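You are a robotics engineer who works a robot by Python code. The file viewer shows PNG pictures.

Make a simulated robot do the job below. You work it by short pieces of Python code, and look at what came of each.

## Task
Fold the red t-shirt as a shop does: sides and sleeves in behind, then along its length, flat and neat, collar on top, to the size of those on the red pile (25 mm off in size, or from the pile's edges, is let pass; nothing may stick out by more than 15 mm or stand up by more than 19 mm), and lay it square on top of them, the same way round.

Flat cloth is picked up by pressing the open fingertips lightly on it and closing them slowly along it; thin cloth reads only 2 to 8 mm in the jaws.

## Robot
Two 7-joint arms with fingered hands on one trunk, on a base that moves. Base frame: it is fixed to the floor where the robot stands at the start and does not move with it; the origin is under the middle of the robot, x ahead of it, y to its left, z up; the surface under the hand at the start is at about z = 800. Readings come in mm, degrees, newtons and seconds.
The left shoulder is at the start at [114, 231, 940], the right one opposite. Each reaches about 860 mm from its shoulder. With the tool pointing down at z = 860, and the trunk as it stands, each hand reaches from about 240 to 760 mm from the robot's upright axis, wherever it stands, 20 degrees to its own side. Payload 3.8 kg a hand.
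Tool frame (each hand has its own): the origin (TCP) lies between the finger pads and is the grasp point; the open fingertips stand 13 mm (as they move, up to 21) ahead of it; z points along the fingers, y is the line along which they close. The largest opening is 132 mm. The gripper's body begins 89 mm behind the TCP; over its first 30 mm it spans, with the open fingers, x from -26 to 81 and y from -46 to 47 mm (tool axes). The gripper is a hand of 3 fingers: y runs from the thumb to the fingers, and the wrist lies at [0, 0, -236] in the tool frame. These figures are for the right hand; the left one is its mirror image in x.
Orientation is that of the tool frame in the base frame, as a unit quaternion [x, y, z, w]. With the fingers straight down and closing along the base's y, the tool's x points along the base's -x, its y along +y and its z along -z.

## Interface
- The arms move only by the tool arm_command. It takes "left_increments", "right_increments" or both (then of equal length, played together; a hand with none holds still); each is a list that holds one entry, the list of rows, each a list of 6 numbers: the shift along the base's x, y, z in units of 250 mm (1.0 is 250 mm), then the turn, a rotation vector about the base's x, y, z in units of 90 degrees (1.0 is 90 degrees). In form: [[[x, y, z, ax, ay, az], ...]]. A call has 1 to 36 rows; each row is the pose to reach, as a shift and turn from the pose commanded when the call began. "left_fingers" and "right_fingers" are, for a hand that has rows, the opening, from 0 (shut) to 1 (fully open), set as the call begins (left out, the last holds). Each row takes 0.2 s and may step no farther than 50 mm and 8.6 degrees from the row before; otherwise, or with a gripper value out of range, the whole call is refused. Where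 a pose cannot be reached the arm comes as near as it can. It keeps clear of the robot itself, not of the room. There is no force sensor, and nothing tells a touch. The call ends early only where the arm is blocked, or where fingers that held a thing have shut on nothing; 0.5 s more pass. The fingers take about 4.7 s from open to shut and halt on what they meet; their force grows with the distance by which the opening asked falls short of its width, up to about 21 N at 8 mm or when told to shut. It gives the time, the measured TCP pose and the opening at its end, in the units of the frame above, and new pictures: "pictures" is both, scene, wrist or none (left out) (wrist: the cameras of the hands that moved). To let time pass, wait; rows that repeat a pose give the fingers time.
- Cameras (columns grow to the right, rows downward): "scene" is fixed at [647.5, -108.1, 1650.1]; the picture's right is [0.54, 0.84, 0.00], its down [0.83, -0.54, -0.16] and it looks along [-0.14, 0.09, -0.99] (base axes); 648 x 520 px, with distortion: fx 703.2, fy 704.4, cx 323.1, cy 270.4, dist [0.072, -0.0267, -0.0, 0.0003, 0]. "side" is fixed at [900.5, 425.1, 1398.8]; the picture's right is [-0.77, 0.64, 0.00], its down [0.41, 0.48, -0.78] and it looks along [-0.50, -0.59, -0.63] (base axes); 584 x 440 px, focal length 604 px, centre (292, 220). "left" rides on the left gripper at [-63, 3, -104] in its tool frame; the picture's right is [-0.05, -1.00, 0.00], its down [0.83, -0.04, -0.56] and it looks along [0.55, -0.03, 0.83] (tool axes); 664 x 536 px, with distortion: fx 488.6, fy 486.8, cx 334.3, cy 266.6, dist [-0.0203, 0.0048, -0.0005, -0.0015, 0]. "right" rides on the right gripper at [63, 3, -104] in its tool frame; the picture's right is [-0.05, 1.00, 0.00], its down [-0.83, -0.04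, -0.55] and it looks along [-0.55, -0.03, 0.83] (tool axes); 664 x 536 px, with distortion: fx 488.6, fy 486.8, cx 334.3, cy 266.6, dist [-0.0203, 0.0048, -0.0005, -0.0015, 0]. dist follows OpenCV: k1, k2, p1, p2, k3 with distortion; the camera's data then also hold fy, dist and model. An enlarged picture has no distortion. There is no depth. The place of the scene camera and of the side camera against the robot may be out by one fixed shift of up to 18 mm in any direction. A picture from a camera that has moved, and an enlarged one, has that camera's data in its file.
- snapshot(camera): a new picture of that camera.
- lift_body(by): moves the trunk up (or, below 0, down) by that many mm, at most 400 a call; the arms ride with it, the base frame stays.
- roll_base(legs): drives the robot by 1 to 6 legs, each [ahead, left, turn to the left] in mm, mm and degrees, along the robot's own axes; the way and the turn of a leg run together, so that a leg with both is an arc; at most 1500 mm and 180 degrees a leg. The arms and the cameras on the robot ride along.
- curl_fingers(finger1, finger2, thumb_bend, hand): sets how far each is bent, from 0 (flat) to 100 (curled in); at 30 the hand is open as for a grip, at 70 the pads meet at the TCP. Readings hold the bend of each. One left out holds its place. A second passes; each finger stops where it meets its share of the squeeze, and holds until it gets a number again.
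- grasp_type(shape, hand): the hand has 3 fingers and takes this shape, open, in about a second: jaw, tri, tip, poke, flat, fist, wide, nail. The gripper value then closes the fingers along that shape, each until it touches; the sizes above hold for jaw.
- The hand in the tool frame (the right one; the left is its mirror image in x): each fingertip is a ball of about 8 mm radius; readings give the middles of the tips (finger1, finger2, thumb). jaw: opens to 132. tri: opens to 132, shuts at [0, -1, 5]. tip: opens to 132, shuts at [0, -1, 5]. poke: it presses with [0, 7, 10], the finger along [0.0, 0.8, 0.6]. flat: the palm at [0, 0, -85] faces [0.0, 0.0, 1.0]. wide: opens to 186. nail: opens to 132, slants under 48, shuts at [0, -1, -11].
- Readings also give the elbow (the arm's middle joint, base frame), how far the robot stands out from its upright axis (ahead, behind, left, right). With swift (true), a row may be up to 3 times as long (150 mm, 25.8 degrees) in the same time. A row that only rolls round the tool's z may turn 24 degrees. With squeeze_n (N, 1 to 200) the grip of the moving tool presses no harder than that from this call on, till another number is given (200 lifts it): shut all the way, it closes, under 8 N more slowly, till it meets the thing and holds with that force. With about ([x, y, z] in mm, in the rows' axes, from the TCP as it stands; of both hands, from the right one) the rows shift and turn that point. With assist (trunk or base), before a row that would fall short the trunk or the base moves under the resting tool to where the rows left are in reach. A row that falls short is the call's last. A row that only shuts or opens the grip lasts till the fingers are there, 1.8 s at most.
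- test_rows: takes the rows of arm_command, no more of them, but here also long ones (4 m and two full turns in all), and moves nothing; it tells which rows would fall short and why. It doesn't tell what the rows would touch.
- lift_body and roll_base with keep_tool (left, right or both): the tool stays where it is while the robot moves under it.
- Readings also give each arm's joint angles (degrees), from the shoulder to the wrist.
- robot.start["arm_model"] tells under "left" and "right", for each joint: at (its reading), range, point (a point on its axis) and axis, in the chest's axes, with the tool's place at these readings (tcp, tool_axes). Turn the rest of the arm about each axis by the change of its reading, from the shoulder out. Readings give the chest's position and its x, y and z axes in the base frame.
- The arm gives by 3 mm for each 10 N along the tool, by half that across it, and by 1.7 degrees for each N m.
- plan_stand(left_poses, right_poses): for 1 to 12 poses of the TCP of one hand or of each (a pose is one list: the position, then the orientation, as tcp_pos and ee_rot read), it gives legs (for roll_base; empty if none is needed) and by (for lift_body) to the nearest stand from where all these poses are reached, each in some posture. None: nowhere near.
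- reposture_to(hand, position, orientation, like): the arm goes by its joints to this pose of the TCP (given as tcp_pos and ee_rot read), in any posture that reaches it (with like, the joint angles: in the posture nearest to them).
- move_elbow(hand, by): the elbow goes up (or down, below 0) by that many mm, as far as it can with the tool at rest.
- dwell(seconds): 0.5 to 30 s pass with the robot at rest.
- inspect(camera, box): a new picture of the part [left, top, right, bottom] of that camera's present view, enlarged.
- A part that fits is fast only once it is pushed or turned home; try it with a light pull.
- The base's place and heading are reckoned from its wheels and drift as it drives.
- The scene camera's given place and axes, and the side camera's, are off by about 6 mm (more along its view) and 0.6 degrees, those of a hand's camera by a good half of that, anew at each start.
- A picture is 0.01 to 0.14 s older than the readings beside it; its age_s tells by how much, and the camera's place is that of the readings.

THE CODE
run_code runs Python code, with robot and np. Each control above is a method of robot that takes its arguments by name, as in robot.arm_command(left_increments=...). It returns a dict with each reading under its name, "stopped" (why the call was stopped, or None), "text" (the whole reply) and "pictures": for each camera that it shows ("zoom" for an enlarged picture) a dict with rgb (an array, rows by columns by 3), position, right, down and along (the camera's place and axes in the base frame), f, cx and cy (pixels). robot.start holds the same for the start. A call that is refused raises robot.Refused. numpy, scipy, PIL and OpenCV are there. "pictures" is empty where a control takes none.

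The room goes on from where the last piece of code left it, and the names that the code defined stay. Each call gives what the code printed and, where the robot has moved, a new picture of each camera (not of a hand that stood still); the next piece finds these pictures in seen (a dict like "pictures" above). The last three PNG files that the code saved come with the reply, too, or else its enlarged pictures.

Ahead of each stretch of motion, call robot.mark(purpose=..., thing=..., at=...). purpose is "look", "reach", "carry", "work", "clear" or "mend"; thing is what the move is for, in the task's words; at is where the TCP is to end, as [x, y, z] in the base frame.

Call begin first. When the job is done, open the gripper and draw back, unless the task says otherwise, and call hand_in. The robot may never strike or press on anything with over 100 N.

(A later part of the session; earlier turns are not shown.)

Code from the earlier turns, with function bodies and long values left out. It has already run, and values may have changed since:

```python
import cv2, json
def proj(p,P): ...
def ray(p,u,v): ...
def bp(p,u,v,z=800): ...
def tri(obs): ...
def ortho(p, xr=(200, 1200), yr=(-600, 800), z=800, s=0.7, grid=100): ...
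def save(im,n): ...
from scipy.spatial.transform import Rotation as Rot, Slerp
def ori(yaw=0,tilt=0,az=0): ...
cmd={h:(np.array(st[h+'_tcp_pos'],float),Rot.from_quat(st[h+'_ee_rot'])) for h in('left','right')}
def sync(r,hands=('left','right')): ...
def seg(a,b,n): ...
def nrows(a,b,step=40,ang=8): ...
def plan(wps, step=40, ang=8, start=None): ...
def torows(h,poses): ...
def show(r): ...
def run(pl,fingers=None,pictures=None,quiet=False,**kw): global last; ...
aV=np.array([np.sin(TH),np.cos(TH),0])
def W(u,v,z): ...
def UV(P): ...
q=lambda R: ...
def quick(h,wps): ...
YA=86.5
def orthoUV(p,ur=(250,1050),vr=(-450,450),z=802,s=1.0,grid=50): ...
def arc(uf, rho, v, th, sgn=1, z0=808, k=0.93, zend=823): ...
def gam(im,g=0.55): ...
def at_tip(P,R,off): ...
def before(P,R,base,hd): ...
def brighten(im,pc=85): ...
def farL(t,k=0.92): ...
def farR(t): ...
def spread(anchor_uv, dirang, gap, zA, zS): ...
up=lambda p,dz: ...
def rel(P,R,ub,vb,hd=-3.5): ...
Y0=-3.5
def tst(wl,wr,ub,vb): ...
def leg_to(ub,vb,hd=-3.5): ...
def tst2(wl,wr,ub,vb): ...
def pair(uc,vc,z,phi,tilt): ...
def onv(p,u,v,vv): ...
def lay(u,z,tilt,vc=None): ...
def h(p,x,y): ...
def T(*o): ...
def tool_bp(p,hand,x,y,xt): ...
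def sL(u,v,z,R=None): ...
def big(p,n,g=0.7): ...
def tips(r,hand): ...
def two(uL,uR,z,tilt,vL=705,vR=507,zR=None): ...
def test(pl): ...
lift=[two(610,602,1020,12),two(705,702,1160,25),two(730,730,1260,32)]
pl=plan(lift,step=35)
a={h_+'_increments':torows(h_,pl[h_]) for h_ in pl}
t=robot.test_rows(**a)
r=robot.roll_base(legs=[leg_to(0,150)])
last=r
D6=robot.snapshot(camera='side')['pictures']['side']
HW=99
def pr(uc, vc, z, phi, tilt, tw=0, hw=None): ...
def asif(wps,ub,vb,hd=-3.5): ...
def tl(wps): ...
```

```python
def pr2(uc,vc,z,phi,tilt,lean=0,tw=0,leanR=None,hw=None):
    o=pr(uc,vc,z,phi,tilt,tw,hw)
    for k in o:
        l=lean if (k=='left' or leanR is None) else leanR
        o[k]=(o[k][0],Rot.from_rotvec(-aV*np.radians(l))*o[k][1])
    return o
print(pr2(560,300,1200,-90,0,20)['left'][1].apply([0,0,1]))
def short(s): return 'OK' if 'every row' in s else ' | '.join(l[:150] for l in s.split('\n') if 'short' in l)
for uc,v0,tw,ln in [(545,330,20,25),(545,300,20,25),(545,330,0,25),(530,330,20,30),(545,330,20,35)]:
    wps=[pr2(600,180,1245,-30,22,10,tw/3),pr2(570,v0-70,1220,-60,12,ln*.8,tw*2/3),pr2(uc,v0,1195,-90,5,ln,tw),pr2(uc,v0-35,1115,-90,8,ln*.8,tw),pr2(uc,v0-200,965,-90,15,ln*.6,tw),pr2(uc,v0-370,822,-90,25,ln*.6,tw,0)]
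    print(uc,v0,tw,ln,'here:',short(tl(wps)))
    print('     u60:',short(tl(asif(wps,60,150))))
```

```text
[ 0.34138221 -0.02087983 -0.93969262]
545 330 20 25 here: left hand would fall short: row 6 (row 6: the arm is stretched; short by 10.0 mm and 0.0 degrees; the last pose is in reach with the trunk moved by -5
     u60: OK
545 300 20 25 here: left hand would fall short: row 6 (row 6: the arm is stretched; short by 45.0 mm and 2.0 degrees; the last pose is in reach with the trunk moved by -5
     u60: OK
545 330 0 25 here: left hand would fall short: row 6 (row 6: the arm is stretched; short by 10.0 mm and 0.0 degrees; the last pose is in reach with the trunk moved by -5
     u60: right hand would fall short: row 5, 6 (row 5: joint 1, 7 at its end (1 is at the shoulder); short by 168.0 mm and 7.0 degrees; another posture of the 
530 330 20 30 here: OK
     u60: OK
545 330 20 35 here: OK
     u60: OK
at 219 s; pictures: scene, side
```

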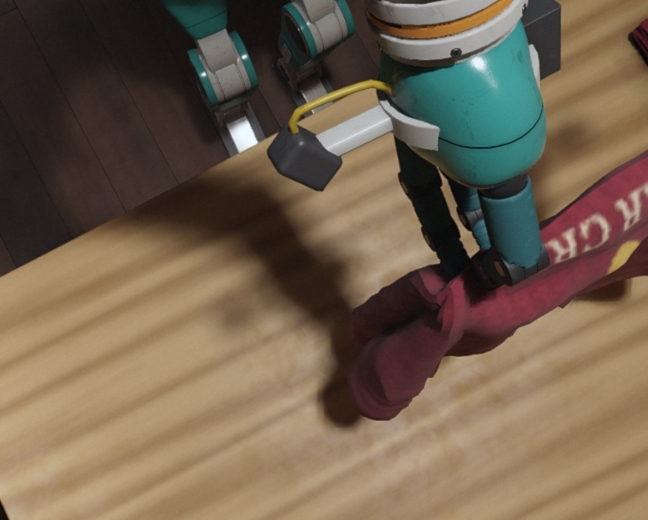

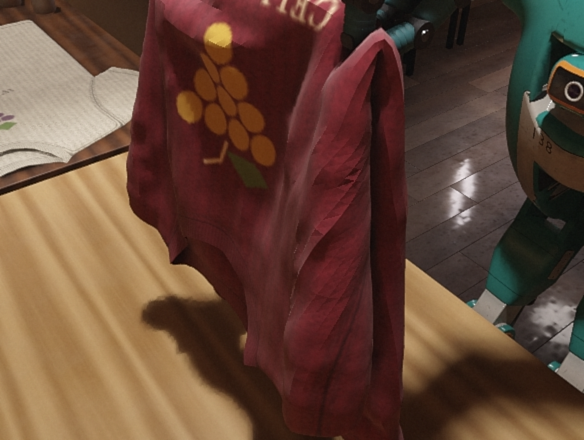

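```python
uc,v0,tw,ln=545,335,20,35
w1=[pr2(600,180,1250,-30,22,10,tw/3),pr2(570,v0-70,1235,-60,12,ln*.8,tw*2/3),pr2(uc,v0,1215,-90,5,ln,tw)]
w2=[pr2(uc,v0-35,1115,-90,8,ln*.8,tw),pr2(uc,v0-200,965,-90,15,ln*.6,tw),pr2(uc,v0-370,825,-90,25,ln*.6,tw,0)]
test(plan(w1+w2,step=35,ang=7))
pl=plan(w1,step=30,ang=6)
a={h_+'_increments':torows(h_,pl[h_]) for h_ in pl}
t=robot.test_rows(**a)
if 'every row is in reach' in t['text']:
    robot.mark(purpose='mend',thing='red t-shirt, laid on the table to refold its flaps',at=[float(x) for x in w2[-1]['left'][0]])
    r=run(pl,pictures='scene')
else: print(t['text'])
```

```text
33 every row is in reach
t 223.0 stopped None
left [662.8, 296.0, 1214.4] cmd [ 663.3  295.1 1215. ] dR 0.4 gap 0.0 q [146.4, 64.7, -104.4, 79.0, -73.6, 68.4, -48.6] elb [303.7, 511.8, 1347.9]
right [466.0, 307.9, 1214.7] cmd [ 465.6  307.1 1215. ] dR 0.4 gap 0.0 q [156.4, 10.5, -84.2, 60.1, -79.8, 95.0, 151.8] elb [260.1, 49.9, 1362.8]
base [5.0, 148.0, -3.9] chest [25.0, 147.2, 1133.4]
at 223 s; pictures: scene, right, left, side
```

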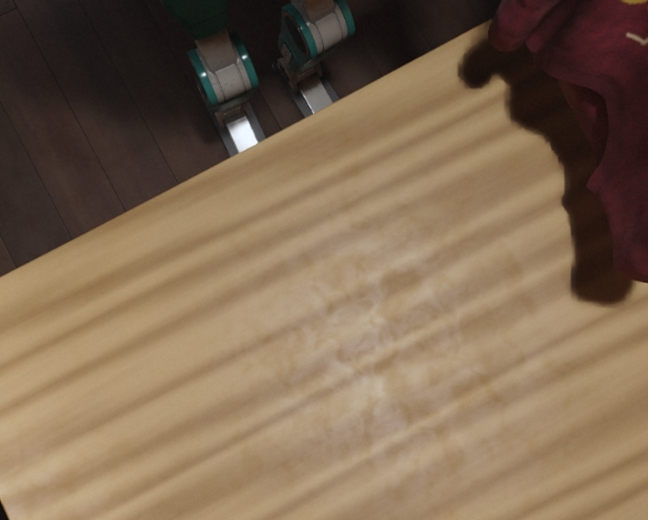

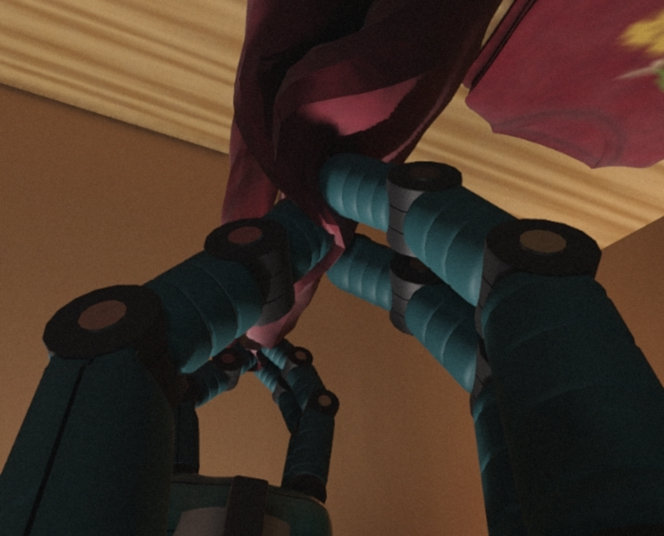

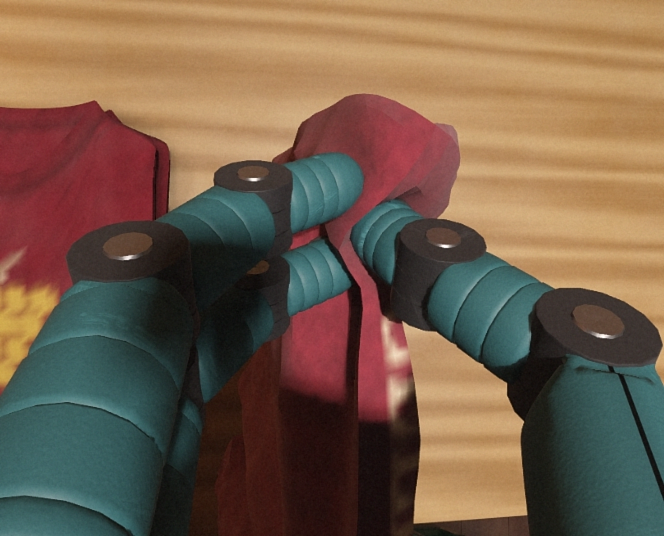

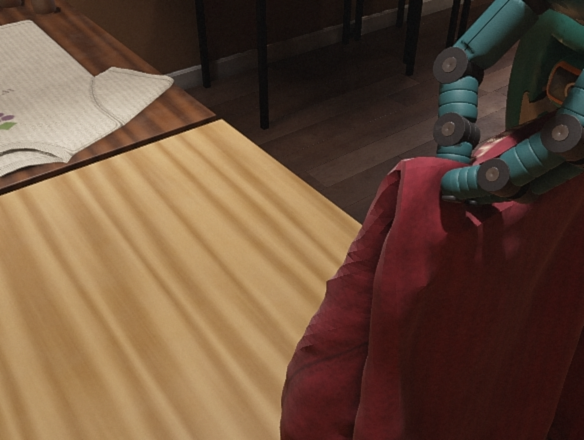

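```python
w2=[pr2(uc,v0-25,1130,-90,8,ln*.8,tw),pr2(uc,v0-205,965,-90,17,ln*.6,tw),pr2(uc,v0-345,850,-90,28,ln*.6,tw,8),pr2(uc,v0-385,824,-90,32,ln*.6,tw,5)]
pl=plan(w2,step=30,ang=6)
a={h_+'_increments':torows(h_,pl[h_]) for h_ in pl}
t=robot.test_rows(**a); print(t['text'])
if 'every row is in reach' in t['text']:
    r=run(pl,pictures='both')
    S7=r['pictures']['scene']
    save(gam(orthoUV(S7,(300,900),(-450,520),808,1.3,50),0.75),'a')
```

```text
every row is in reach
left fingertips at the last pose, as now bent (base frame): [[653.0, -90.0, 822.0], [631.0, -89.0, 814.0], [639.0, -100.0, 825.0]]
right fingertips at the last pose, as now bent (base frame): [[430.0, -79.0, 817.0], [453.0, -73.0, 816.0], [444.0, -86.0, 824.0]]
t 231.2 stopped None
left [639.4, -88.2, 825.0] cmd [639.7 -89.2 824. ] dR 0.2 gap 0.0 q [104.5, 6.1, -92.7, 33.7, -67.8, 36.9, -54.5] elb [377.1, 250.1, 1091.0]
right [442.2, -75.9, 826.8] cmd [442.1 -77.1 824. ] dR 0.4 gap 0.0 q [118.2, 41.6, -115.3, 106.0, -92.8, 82.6, 158.1] elb [360.9, -174.8, 1211.0]
base [5.0, 148.1, -3.9] chest [23.9, 147.6, 1134.9]
at 231 s; pictures: scene, right, left, side, a.png
```

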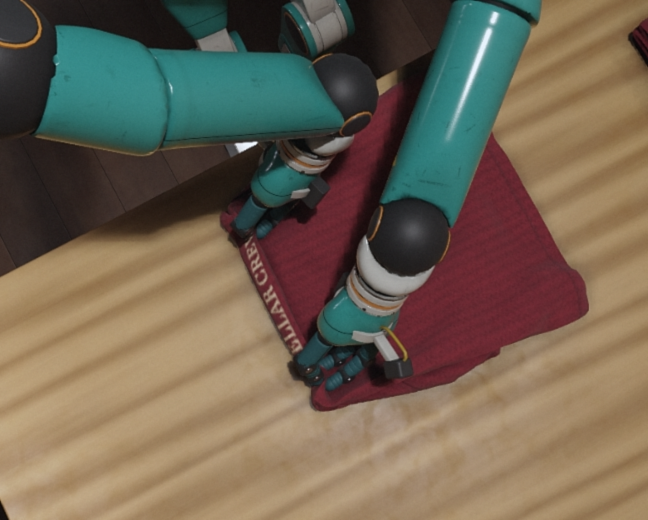

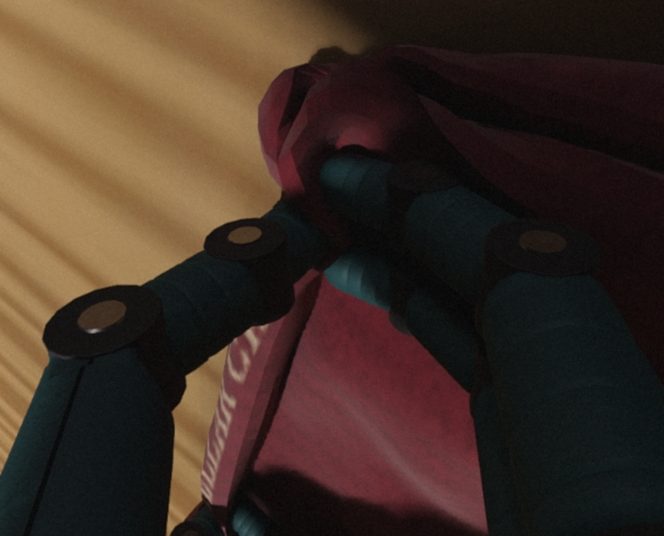

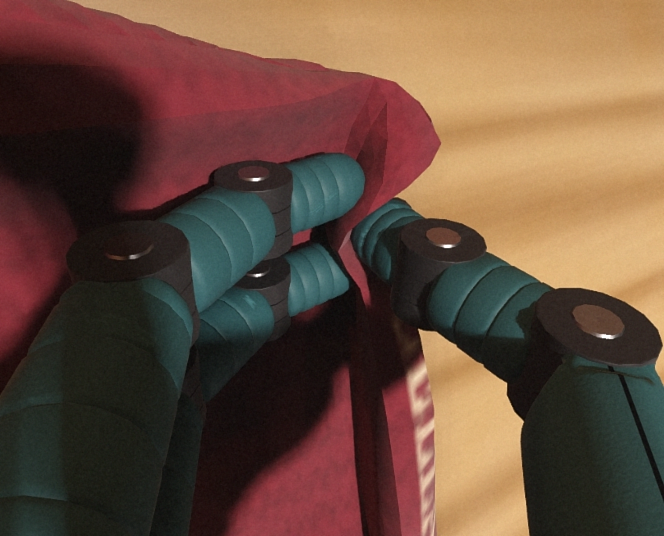

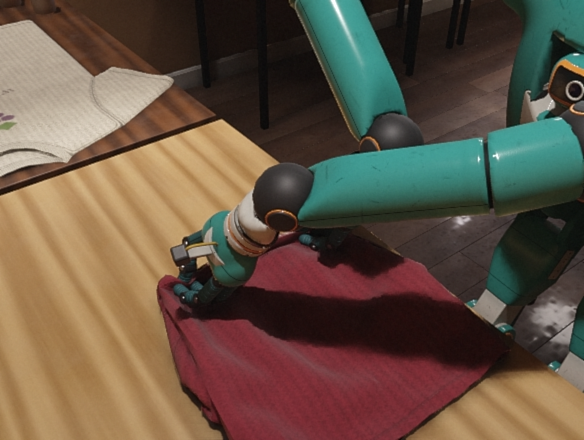

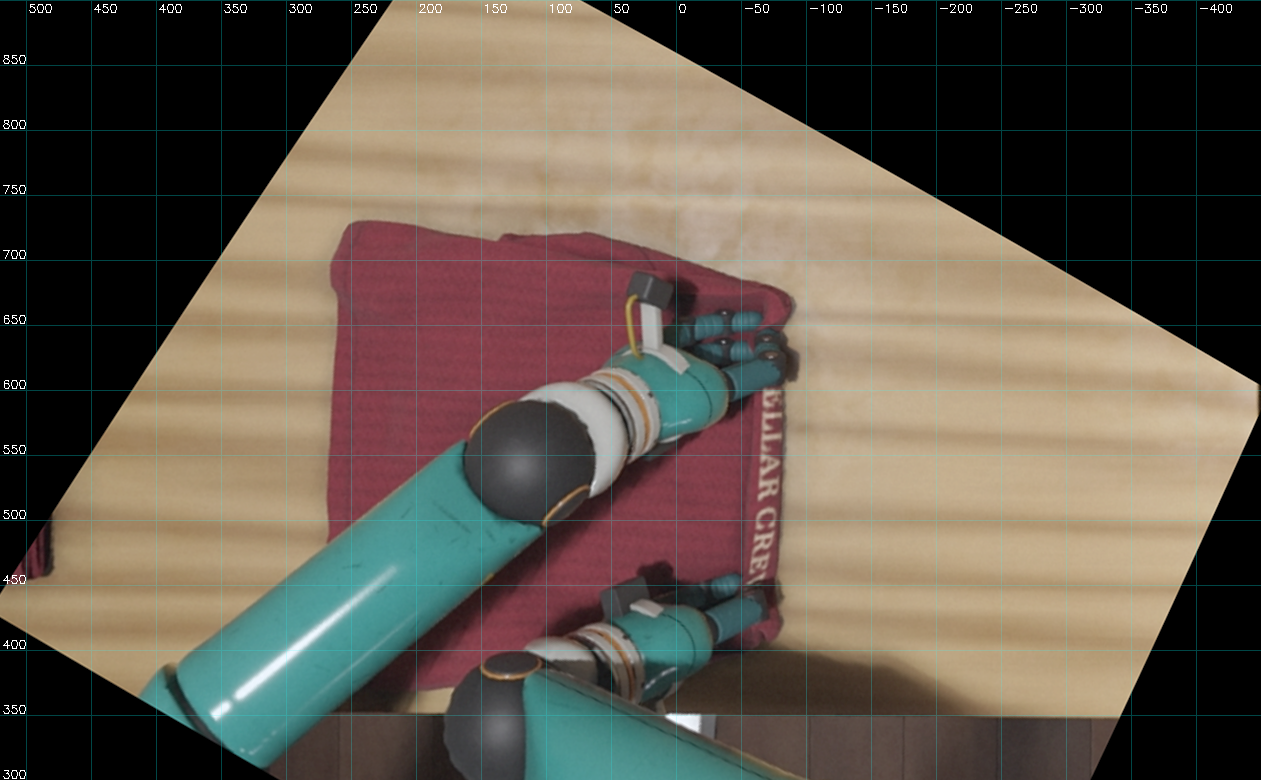

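```python
def Rl(yaw,tilt,lean): return Rot.from_rotvec(-aV*np.radians(lean))*ori(yaw,tilt,-93.5)
w=[{'left':up(cmd['left'],25),'right':up(cmd['right'],25),'n':2},
   {'left':(W(650,30,895),Rl(Y0,18,20)),'right':(W(425,30,895),Rl(16.5,18,5))},
   {'left':(W(645,250,900),Rl(Y0,0,8)),'right':(W(345,255,900),Rl(22,0,5))}]
pl=plan(w,step=40,ang=7)
a={h_+'_increments':torows(h_,pl[h_]) for h_ in pl}
t=robot.test_rows(**a); print(t['text'])
```

```text
every row is in reach
left fingertips at the last pose, as now bent (base frame): [[672.0, 212.0, 896.0], [648.0, 214.0, 893.0], [659.0, 200.0, 895.0]]
right fingertips at the last pose, as now bent (base frame): [[347.0, 233.0, 893.0], [370.0, 242.0, 896.0], [363.0, 226.0, 895.0]]
at 235 s; pictures: scene, side
```

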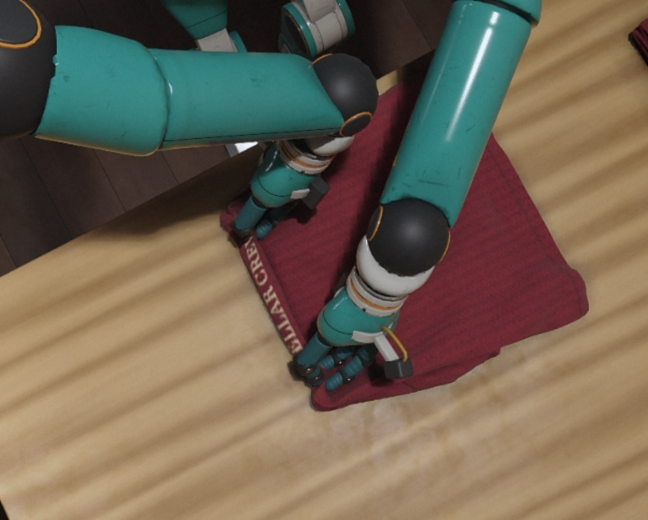

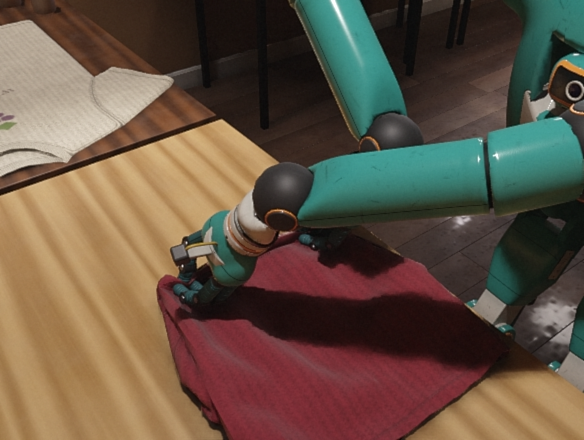

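```python
w=[{'left':up(cmd['left'],25),'right':up(cmd['right'],25),'n':2},
   {'left':(W(640,30,895),Rl(Y0,18,15)),'right':(W(415,30,895),Rl(18,18,5))},
   {'left':(W(612,255,890),Rl(Y0,0,0)),'right':(W(295,262,890),Rl(25,0,0))}]
pl=plan(w,step=40,ang=7)
a={h_+'_increments':torows(h_,pl[h_]) for h_ in pl}
t=robot.test_rows(**a); print(t['text'])
if 'every row is in reach' in t['text']:
    robot.mark(purpose='mend',thing='red t-shirt, hem corners',at=[float(x) for x in W(702,255,812)])
    r=run(pl,fingers={'left':26/132,'right':26/132})
    r=robot.roll_base(legs=[leg_to(90,150)]); last=r; sync(r); show(r)
    Lh=robot.snapshot(camera='left')['pictures']['left']; Rh=robot.snapshot(camera='right')['pictures']['right']; S8=r['pictures']['scene']
    print(tips(r,'left'),tips(r,'right'))
    save(gam(np.hstack([orthoUV(Lh,(600,800),(130,350),808,3,20),orthoUV(Rh,(300,500),(130,350),808,3,20)]),0.6),'a')
    save(gam(orthoUV(S8,(300,900),(-450,520),808,1.3,50),0.75),'b')
```

```text
every row is in reach
left fingertips at the last pose, as now bent (base frame): [[639.0, 219.0, 884.0], [615.0, 221.0, 885.0], [626.0, 207.0, 885.0]]
right fingertips at the last pose, as now bent (base frame): [[297.0, 243.0, 884.0], [319.0, 253.0, 885.0], [314.0, 236.0, 885.0]]
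t 241.7 stopped None
left [626.7, 217.5, 890.2] cmd [626.4 217.2 890. ] dR 0.1 gap 27.0 q [116.7, 38.1, -104.7, 60.6, -65.0, 72.9, -48.6] elb [403.9, 402.0, 1201.8]
right [310.1, 243.4, 889.6] cmd [310.4 243.5 890. ] dR 0.2 gap 28.5 q [124.8, 18.4, -90.9, 106.0, -79.9, 69.8, 171.9] elb [364.1, -33.0, 1225.2]
base [5.0, 148.0, -3.9] chest [24.6, 146.3, 1134.6]
t 243.1 stopped None
left [716.3, 219.4, 889.0] cmd [716.3 219.4 889. ] dR 0.0 gap 27.0 q [116.7, 38.0, -104.7, 60.5, -65.0, 72.9, -48.6] elb [490.9, 402.1, 1202.0]
right [399.9, 242.8, 889.2] cmd [399.9 242.8 889.2] dR 0.0 gap 28.5 q [124.7, 18.5, -90.9, 106.0, -79.9, 69.8, 171.8] elb [455.0, -32.9, 1224.1]
base [91.5, 142.2, -3.3] chest [115.2, 144.6, 1134.6]
[array([712.9, 283.6, 884.1]), array([689.5, 284. , 883.8]), array([702.5, 241. , 884.4])] [array([363.1, 280.3, 884.1]), array([385.4, 291.6, 884. ]), array([395.9, 246.7, 884.7])]
at 243 s; pictures: scene, right, left, side, a.png, b.png
```

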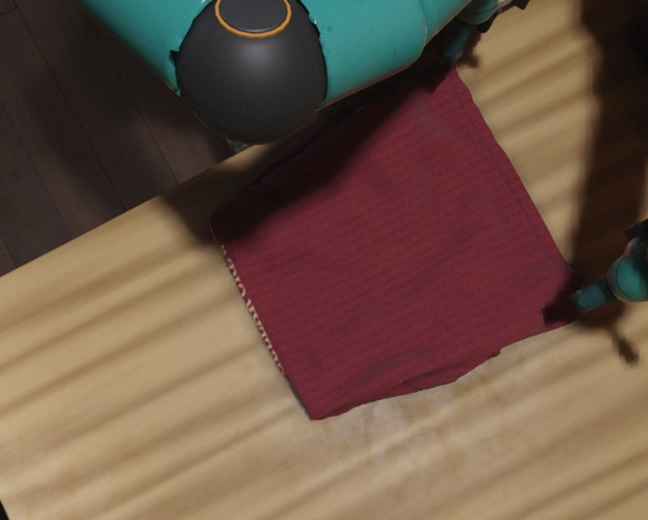

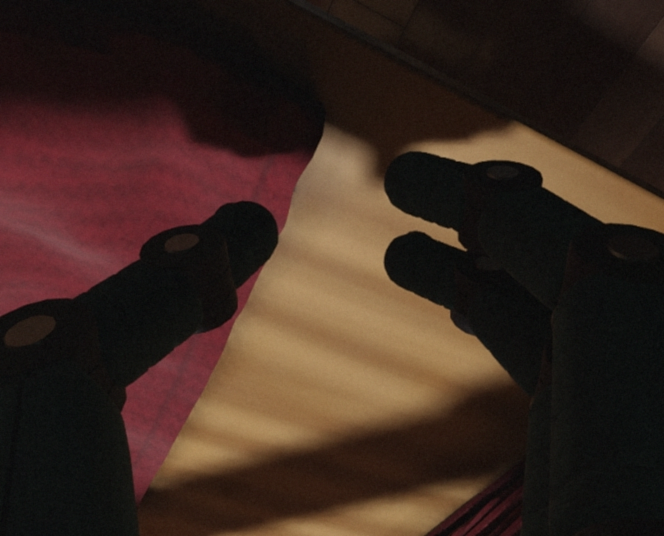

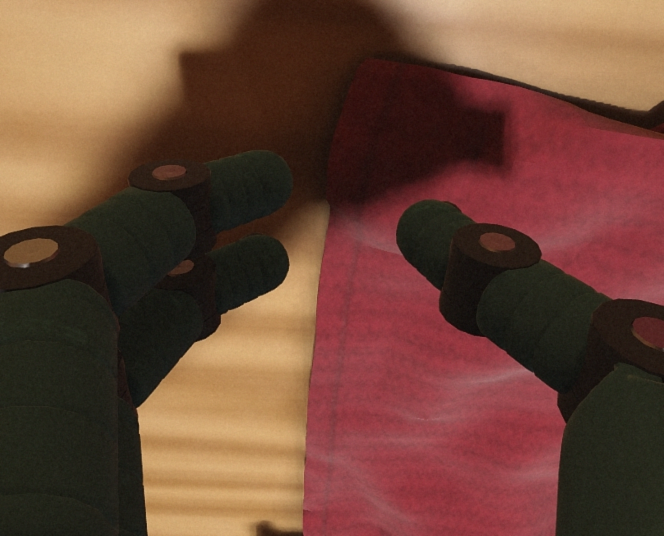

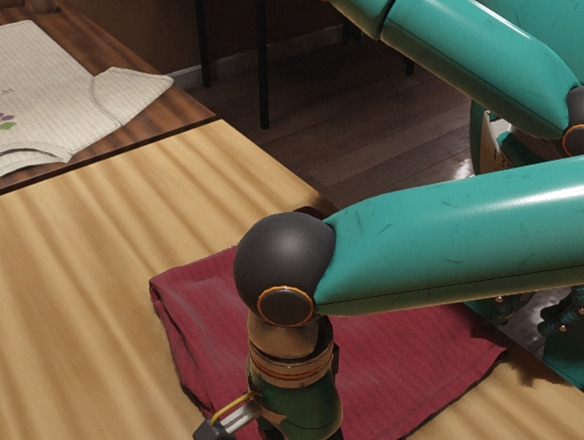

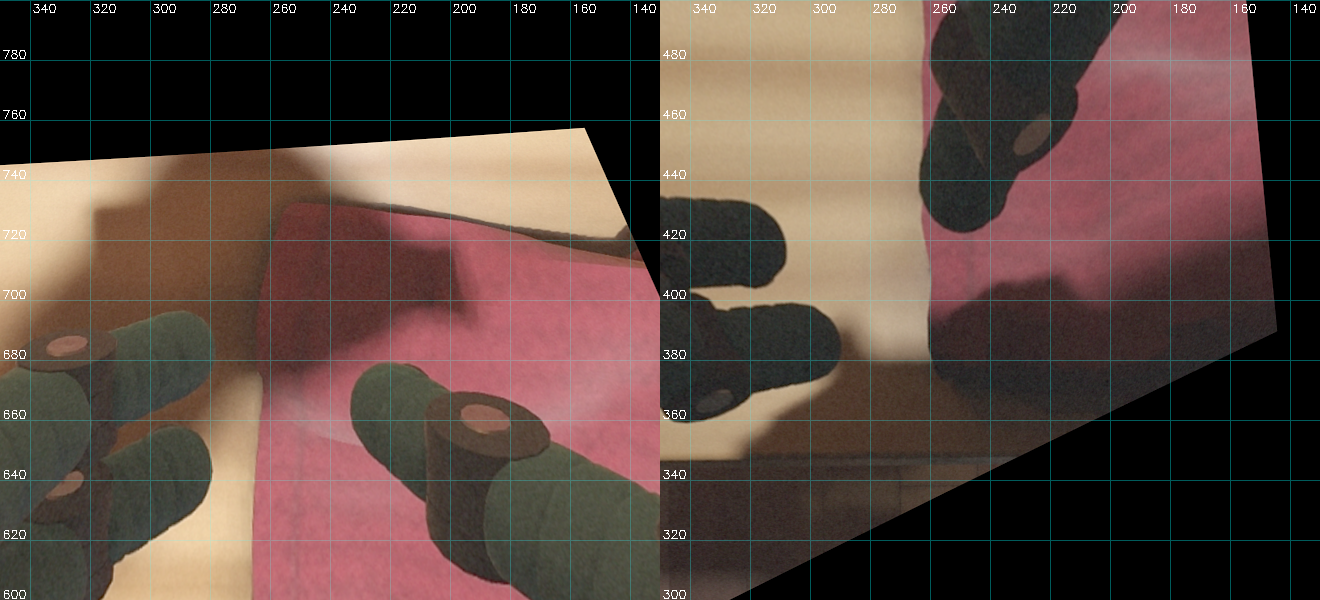

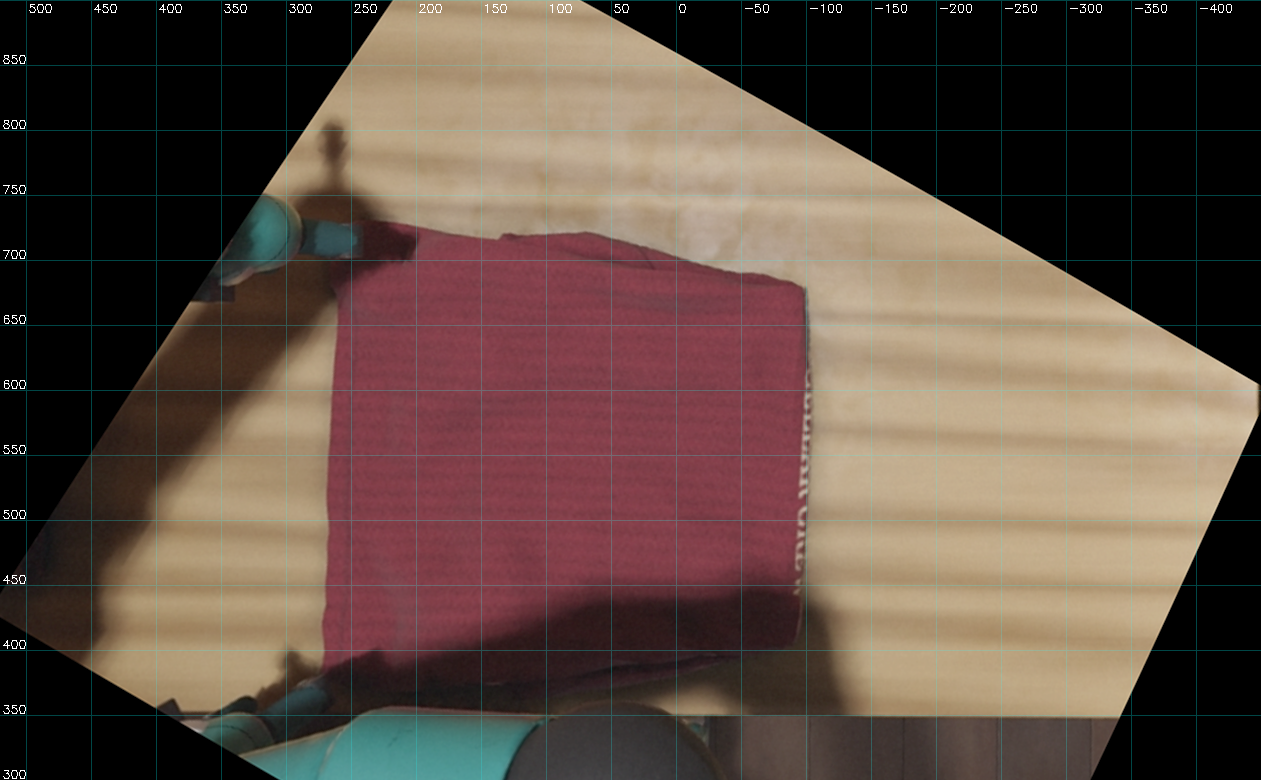

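```python
PL=np.array([707,235.]);PR=np.array([396,236.])
def hp(zL,zR): return {'left':(W(*PL,zL),Rl(Y0,0,0)),'right':(W(*PR,zR),Rl(34,0,0))}
pl=plan([hp(835,835),dict(hp(817,817),step=7)],step=30)
test(pl)
r=run(pl,pictures='wrist'); print(tips(r,'left'),tips(r,'right'))
save(gam(np.hstack([r['pictures']['left']['rgb'],r['pictures']['right']['rgb']]),0.5),'a')
```

```text
6 every row is in reach
t 244.8 stopped None
left [719.9, 191.3, 818.3] cmd [720.  191.4 817. ] dR 0.2 gap 27.0 q [109.9, 29.2, -104.7, 51.1, -66.9, 69.2, -50.1] elb [497.0, 365.2, 1150.1]
right [409.2, 211.5, 817.8] cmd [409.7 211.4 817. ] dR 0.2 gap 23.7 q [117.4, 19.6, -98.2, 107.9, -89.5, 64.7, 164.3] elb [466.0, -52.1, 1181.9]
base [91.8, 142.2, -3.3] chest [114.3, 144.4, 1134.5]
[array([718.3, 255.7, 813.4]), array([694.5, 255.1, 813.7]), array([707.6, 213.2, 813.7])] [array([375. , 242.4, 813.7]), array([394.8, 256.8, 813.6]), array([405.7, 223.5, 816.1])]
at 245 s; pictures: scene, right, left, side, a.png
```

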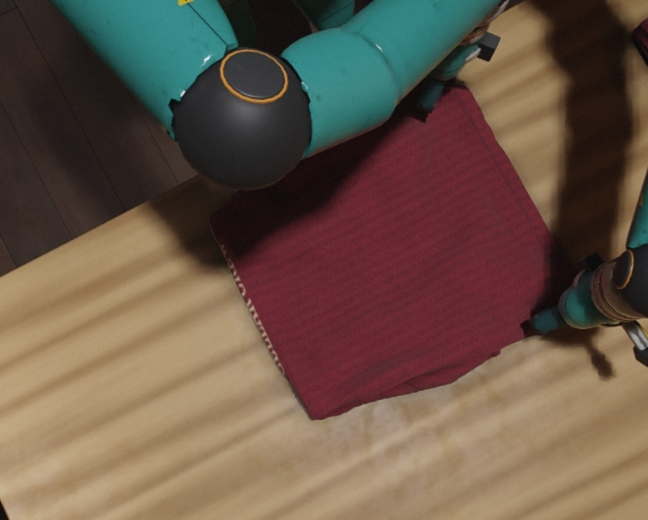

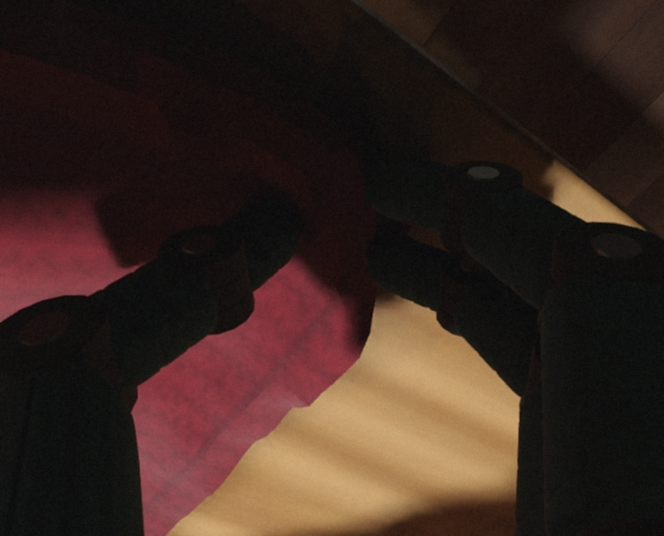

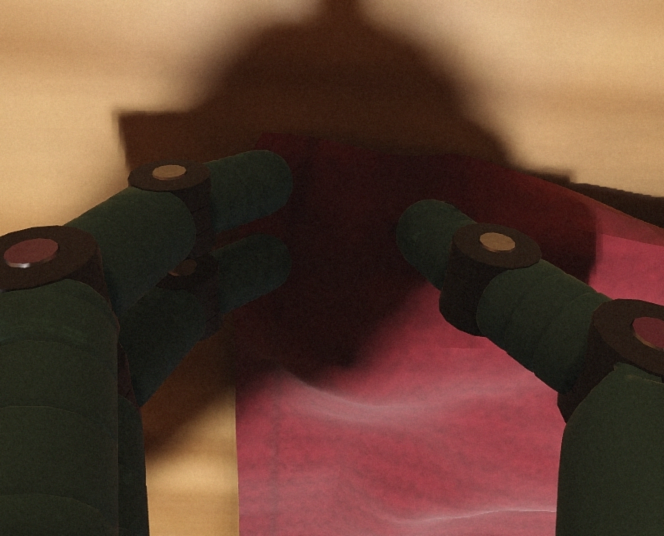

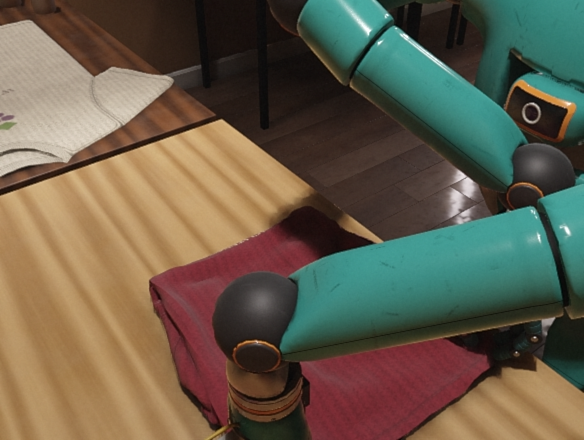

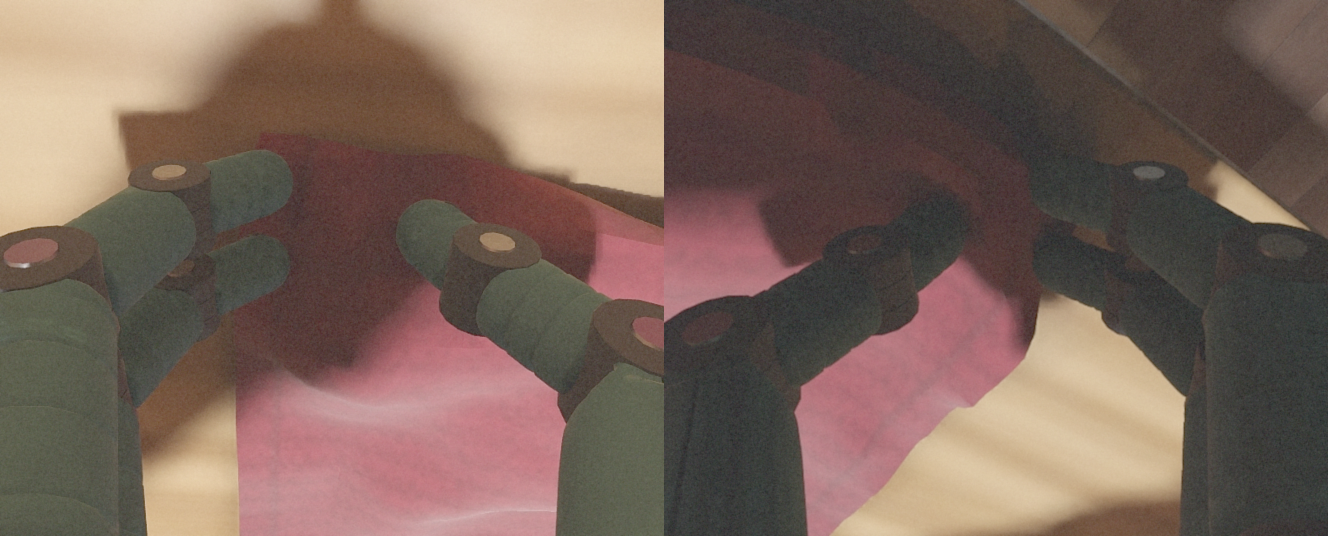

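```python
pl=plan([dict(hp(816,817),n=1),dict(hp(816,817),n=5)])
r=run(pl,fingers={'left':0,'right':0})
if not r['stopped']:
    PL=PL+[-3,-22];PR=PR+[3,-22]
    r=run(plan([dict(hp(868,868),step=15)]),pictures='both')
    print(r['left_fingertips'],r['right_fingertips'])
    save(gam(np.hstack([r['pictures']['left']['rgb'],r['pictures']['right']['rgb']]),0.5),'a')
```

```text
t 246.7 stopped None
left [719.8, 191.3, 818.6] cmd [720.  191.4 816. ] dR 0.3 gap 0.0 q [109.9, 29.3, -104.7, 51.1, -66.9, 69.2, -50.1] elb [497.1, 365.1, 1151.0]
right [409.1, 211.4, 817.7] cmd [409.7 211.4 817. ] dR 0.2 gap 12.2 q [117.4, 19.6, -98.2, 107.9, -89.5, 64.7, 164.3] elb [466.0, -53.0, 1181.0]
base [91.9, 142.2, -3.3] chest [114.2, 144.4, 1134.5]
t 248.2 stopped None
left [715.4, 169.2, 868.9] cmd [715.7 169.6 868. ] dR 0.2 gap 0.0 q [114.7, 29.3, -103.0, 52.5, -65.7, 73.5, -47.8] elb [495.0, 357.0, 1179.2]
right [410.5, 189.4, 868.0] cmd [411.3 189.2 868. ] dR 0.2 gap 11.8 q [121.1, 26.4, -94.2, 113.7, -84.8, 67.7, 162.9] elb [462.9, -83.1, 1214.9]
base [91.8, 142.2, -3.3] chest [114.5, 144.3, 1134.5]
[[-12.0, 7.2, 5.8], [11.5, 7.3, 5.2], [0.2, -9.9, 5.0]] [[12.3, 8.4, 3.3], [-12.2, 8.8, 3.2], [0.5, -7.8, 1.4]]
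at 248 s; pictures: scene, right, left, side, a.png
```

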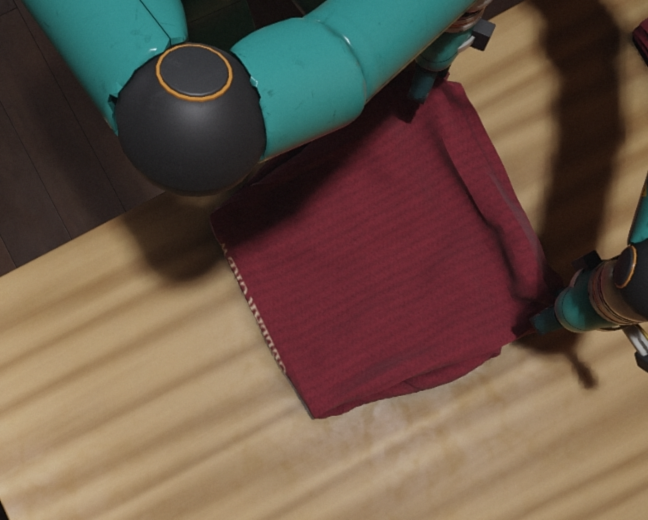

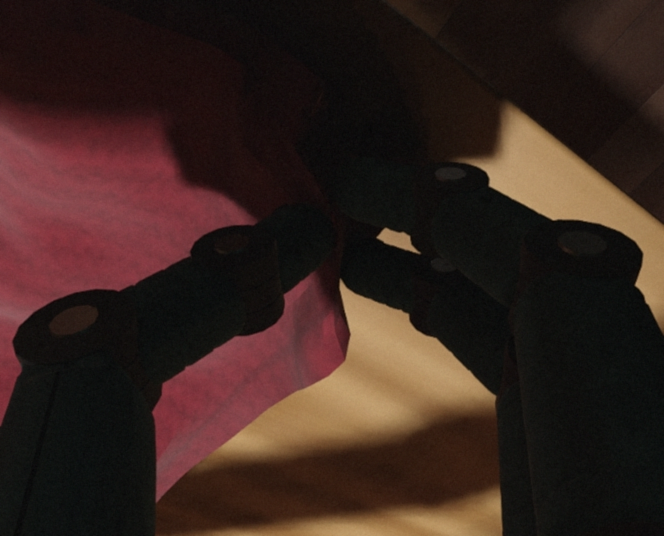

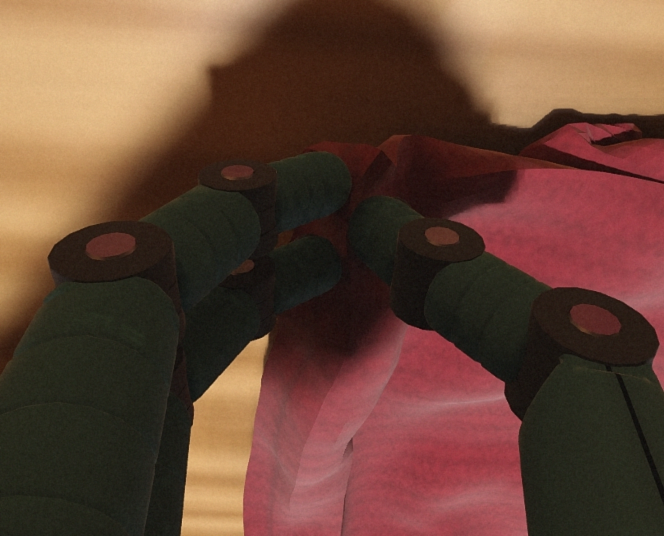

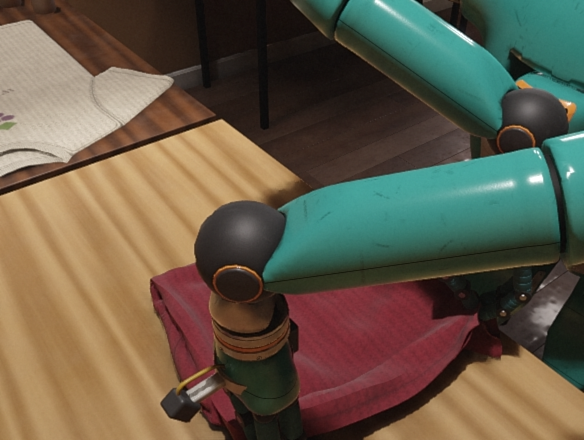

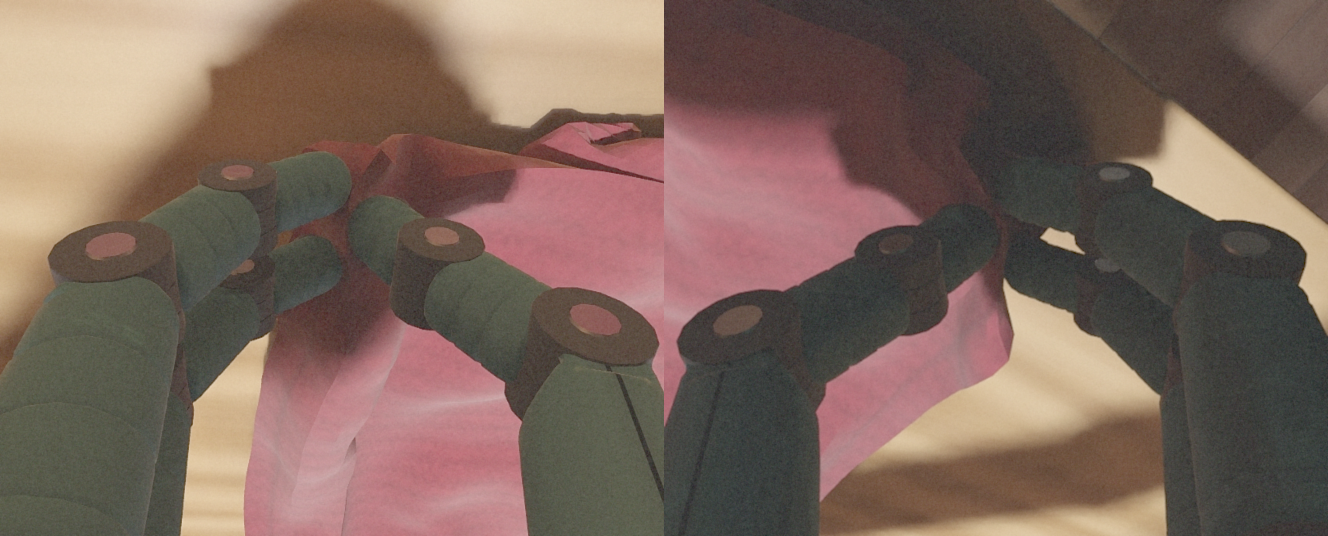

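```python
z_=robot.inspect(camera='side',box=[410,255,560,400])['pictures']['zoom']
save(cv2.resize(gam(z_['rgb'],0.55),None,fx=1.8,fy=1.8),'a')
print(r['right_bend'],r['left_bend'])
```

```text
[70.0, 70.0, 67.0] [70.0, 70.0, 70.0]
at 249 s; pictures: a.png
```

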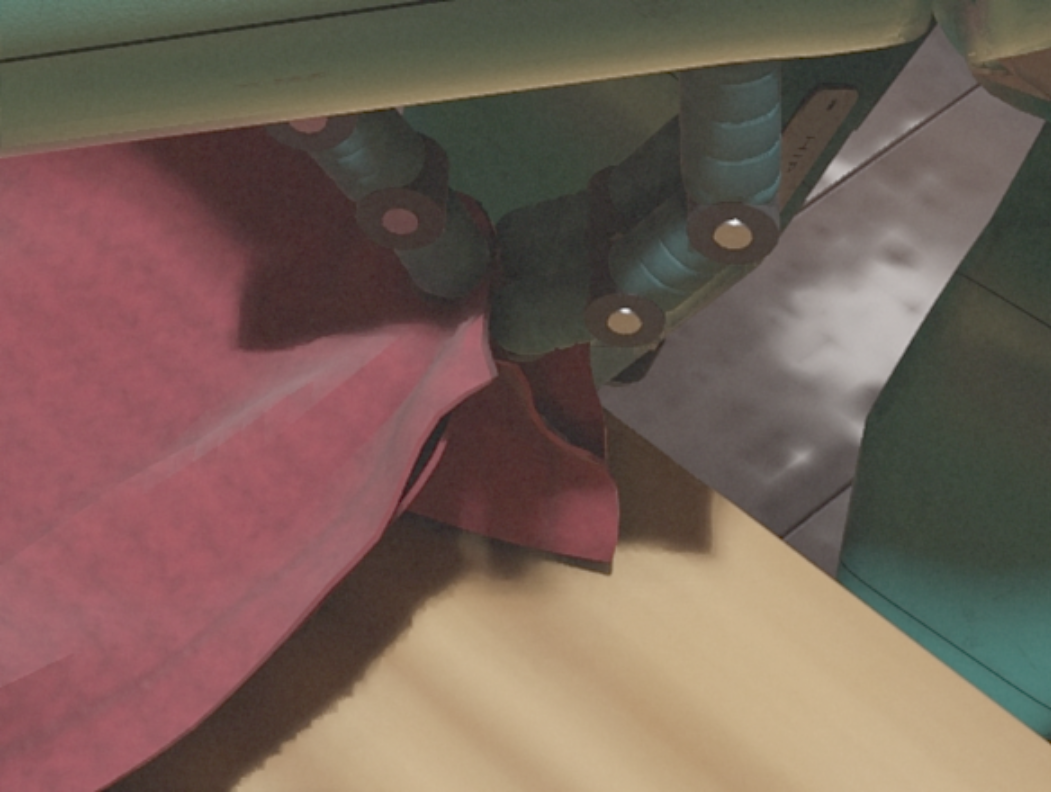

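```python
w=[{'left':(W(703,160,982),Rl(Y0,0,8)),'right':(W(400,160,982),Rl(34,0,4))}]
pl=plan(w,step=25)
a={h_+'_increments':torows(h_,pl[h_]) for h_ in pl}
t=robot.test_rows(**a); print(t['text'][:300])
wend=[{'left':(W(703,-440,835),Rl(Y0,-12,22)),'right':(W(400,-440,835),Rl(20,-25,0))}]
print(short(tl(asif(wend,90,-365))))
if 'every row is in reach' in t['text']:
    robot.mark(purpose='mend',thing='red t-shirt, half fold opened to reach the flaps',at=[float(x) for x in W(703,-440,835)])
    r=run(pl,pictures='scene')
    print(r['left_fingertips'],r['right_fingertips'])
```

```text
every row is in reach
left fingertips at the last pose, as now bent (base frame): [[724.0, 123.0, 979.0], [700.0, 124.0, 976.0], [711.0, 106.0, 978.0]]
right fingertips at the last pose, as now bent (base frame): [[394.0, 136.0, 978.0], [413.0, 150.0, 979.0], [413.0, 129.0, 982.0]]
OK
t 250.4 stopped None
left [710.9, 116.4, 982.8] cmd [711.5 116.8 982. ] dR 0.3 gap 0.0 q [127.3, 29.5, -102.3, 58.4, -65.7, 75.2, -39.3] elb [479.2, 340.1, 1251.0]
right [408.2, 135.3, 982.2] cmd [409.  135.3 982. ] dR 0.1 gap 11.8 q [131.3, 42.0, -86.2, 124.5, -73.6, 74.5, 160.2] elb [431.0, -151.1, 1292.8]
base [91.8, 142.1, -3.3] chest [114.2, 144.4, 1134.7]
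[[-12.0, 7.2, 5.8], [11.5, 7.3, 5.2], [0.2, -9.9, 5.0]] [[12.3, 8.4, 3.3], [-12.2, 8.8, 3.2], [-0.3, -9.2, 1.3]]
at 251 s; pictures: scene, right, left, side
```

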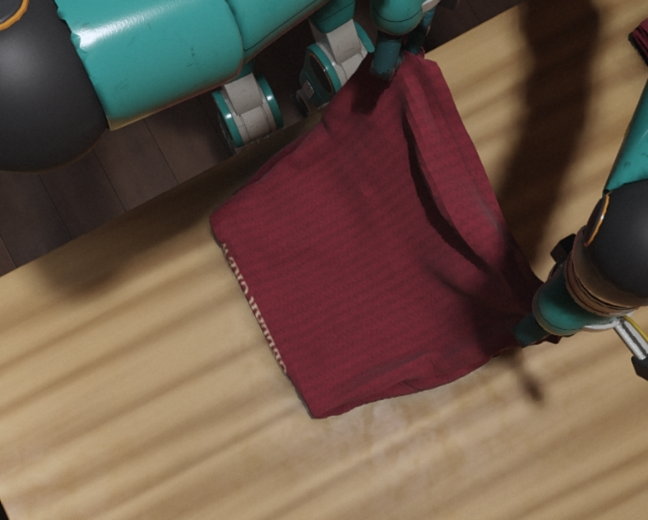

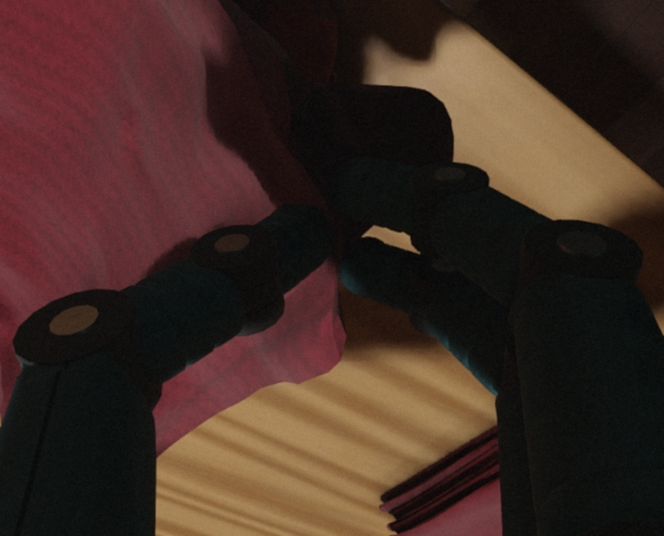

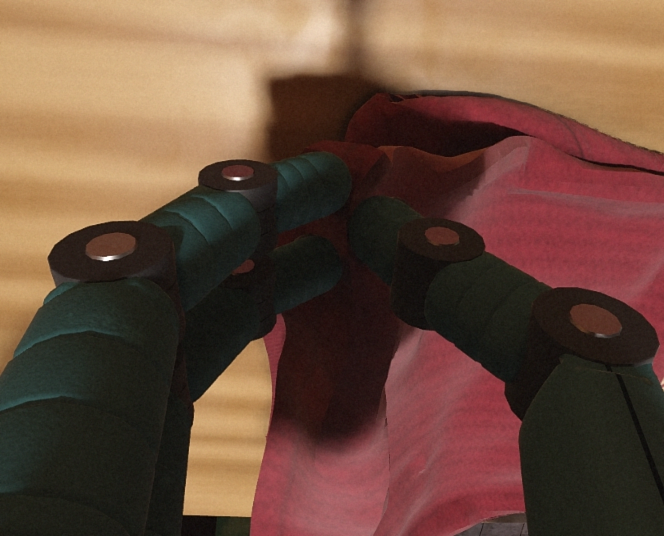

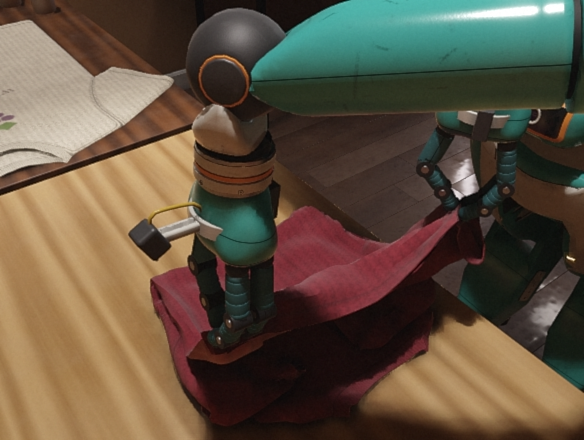

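```python
r=robot.roll_base(legs=[leg_to(90,-360)]); last=r; sync(r); show(r)
print(UV(r['left_tcp_pos']),UV(r['right_tcp_pos']),r['left_fingertips'],r['right_fingertips'])
S9=r['pictures']['scene']
save(gam(orthoUV(S9,(300,900),(-550,420),808,1.3,50),0.75),'b')
```

```text
t 256.4 stopped None
left [690.3, -388.9, 982.5] cmd [ 690.3 -388.9  982.5] dR 0.0 gap 0.0 q [127.2, 29.5, -102.3, 58.4, -65.7, 75.2, -39.4] elb [457.0, -167.0, 1251.0]
right [387.6, -371.4, 981.8] cmd [ 387.6 -371.4  981.8] dR 0.0 gap 11.8 q [131.3, 41.9, -86.3, 124.4, -73.6, 74.5, 160.2] elb [411.0, -657.0, 1293.1]
base [74.2, -364.7, -3.3] chest [93.4, -364.0, 1134.8]
[ 712.8 -346.   982.5] [ 409.6 -347.   981.8] [[-12.0, 7.2, 5.8], [11.5, 7.3, 5.2], [0.2, -9.9, 5.0]] [[12.3, 8.4, 3.3], [-12.2, 8.8, 3.2], [-0.3, -9.2, 1.3]]
at 257 s; pictures: scene, right, left, side, b.png
```

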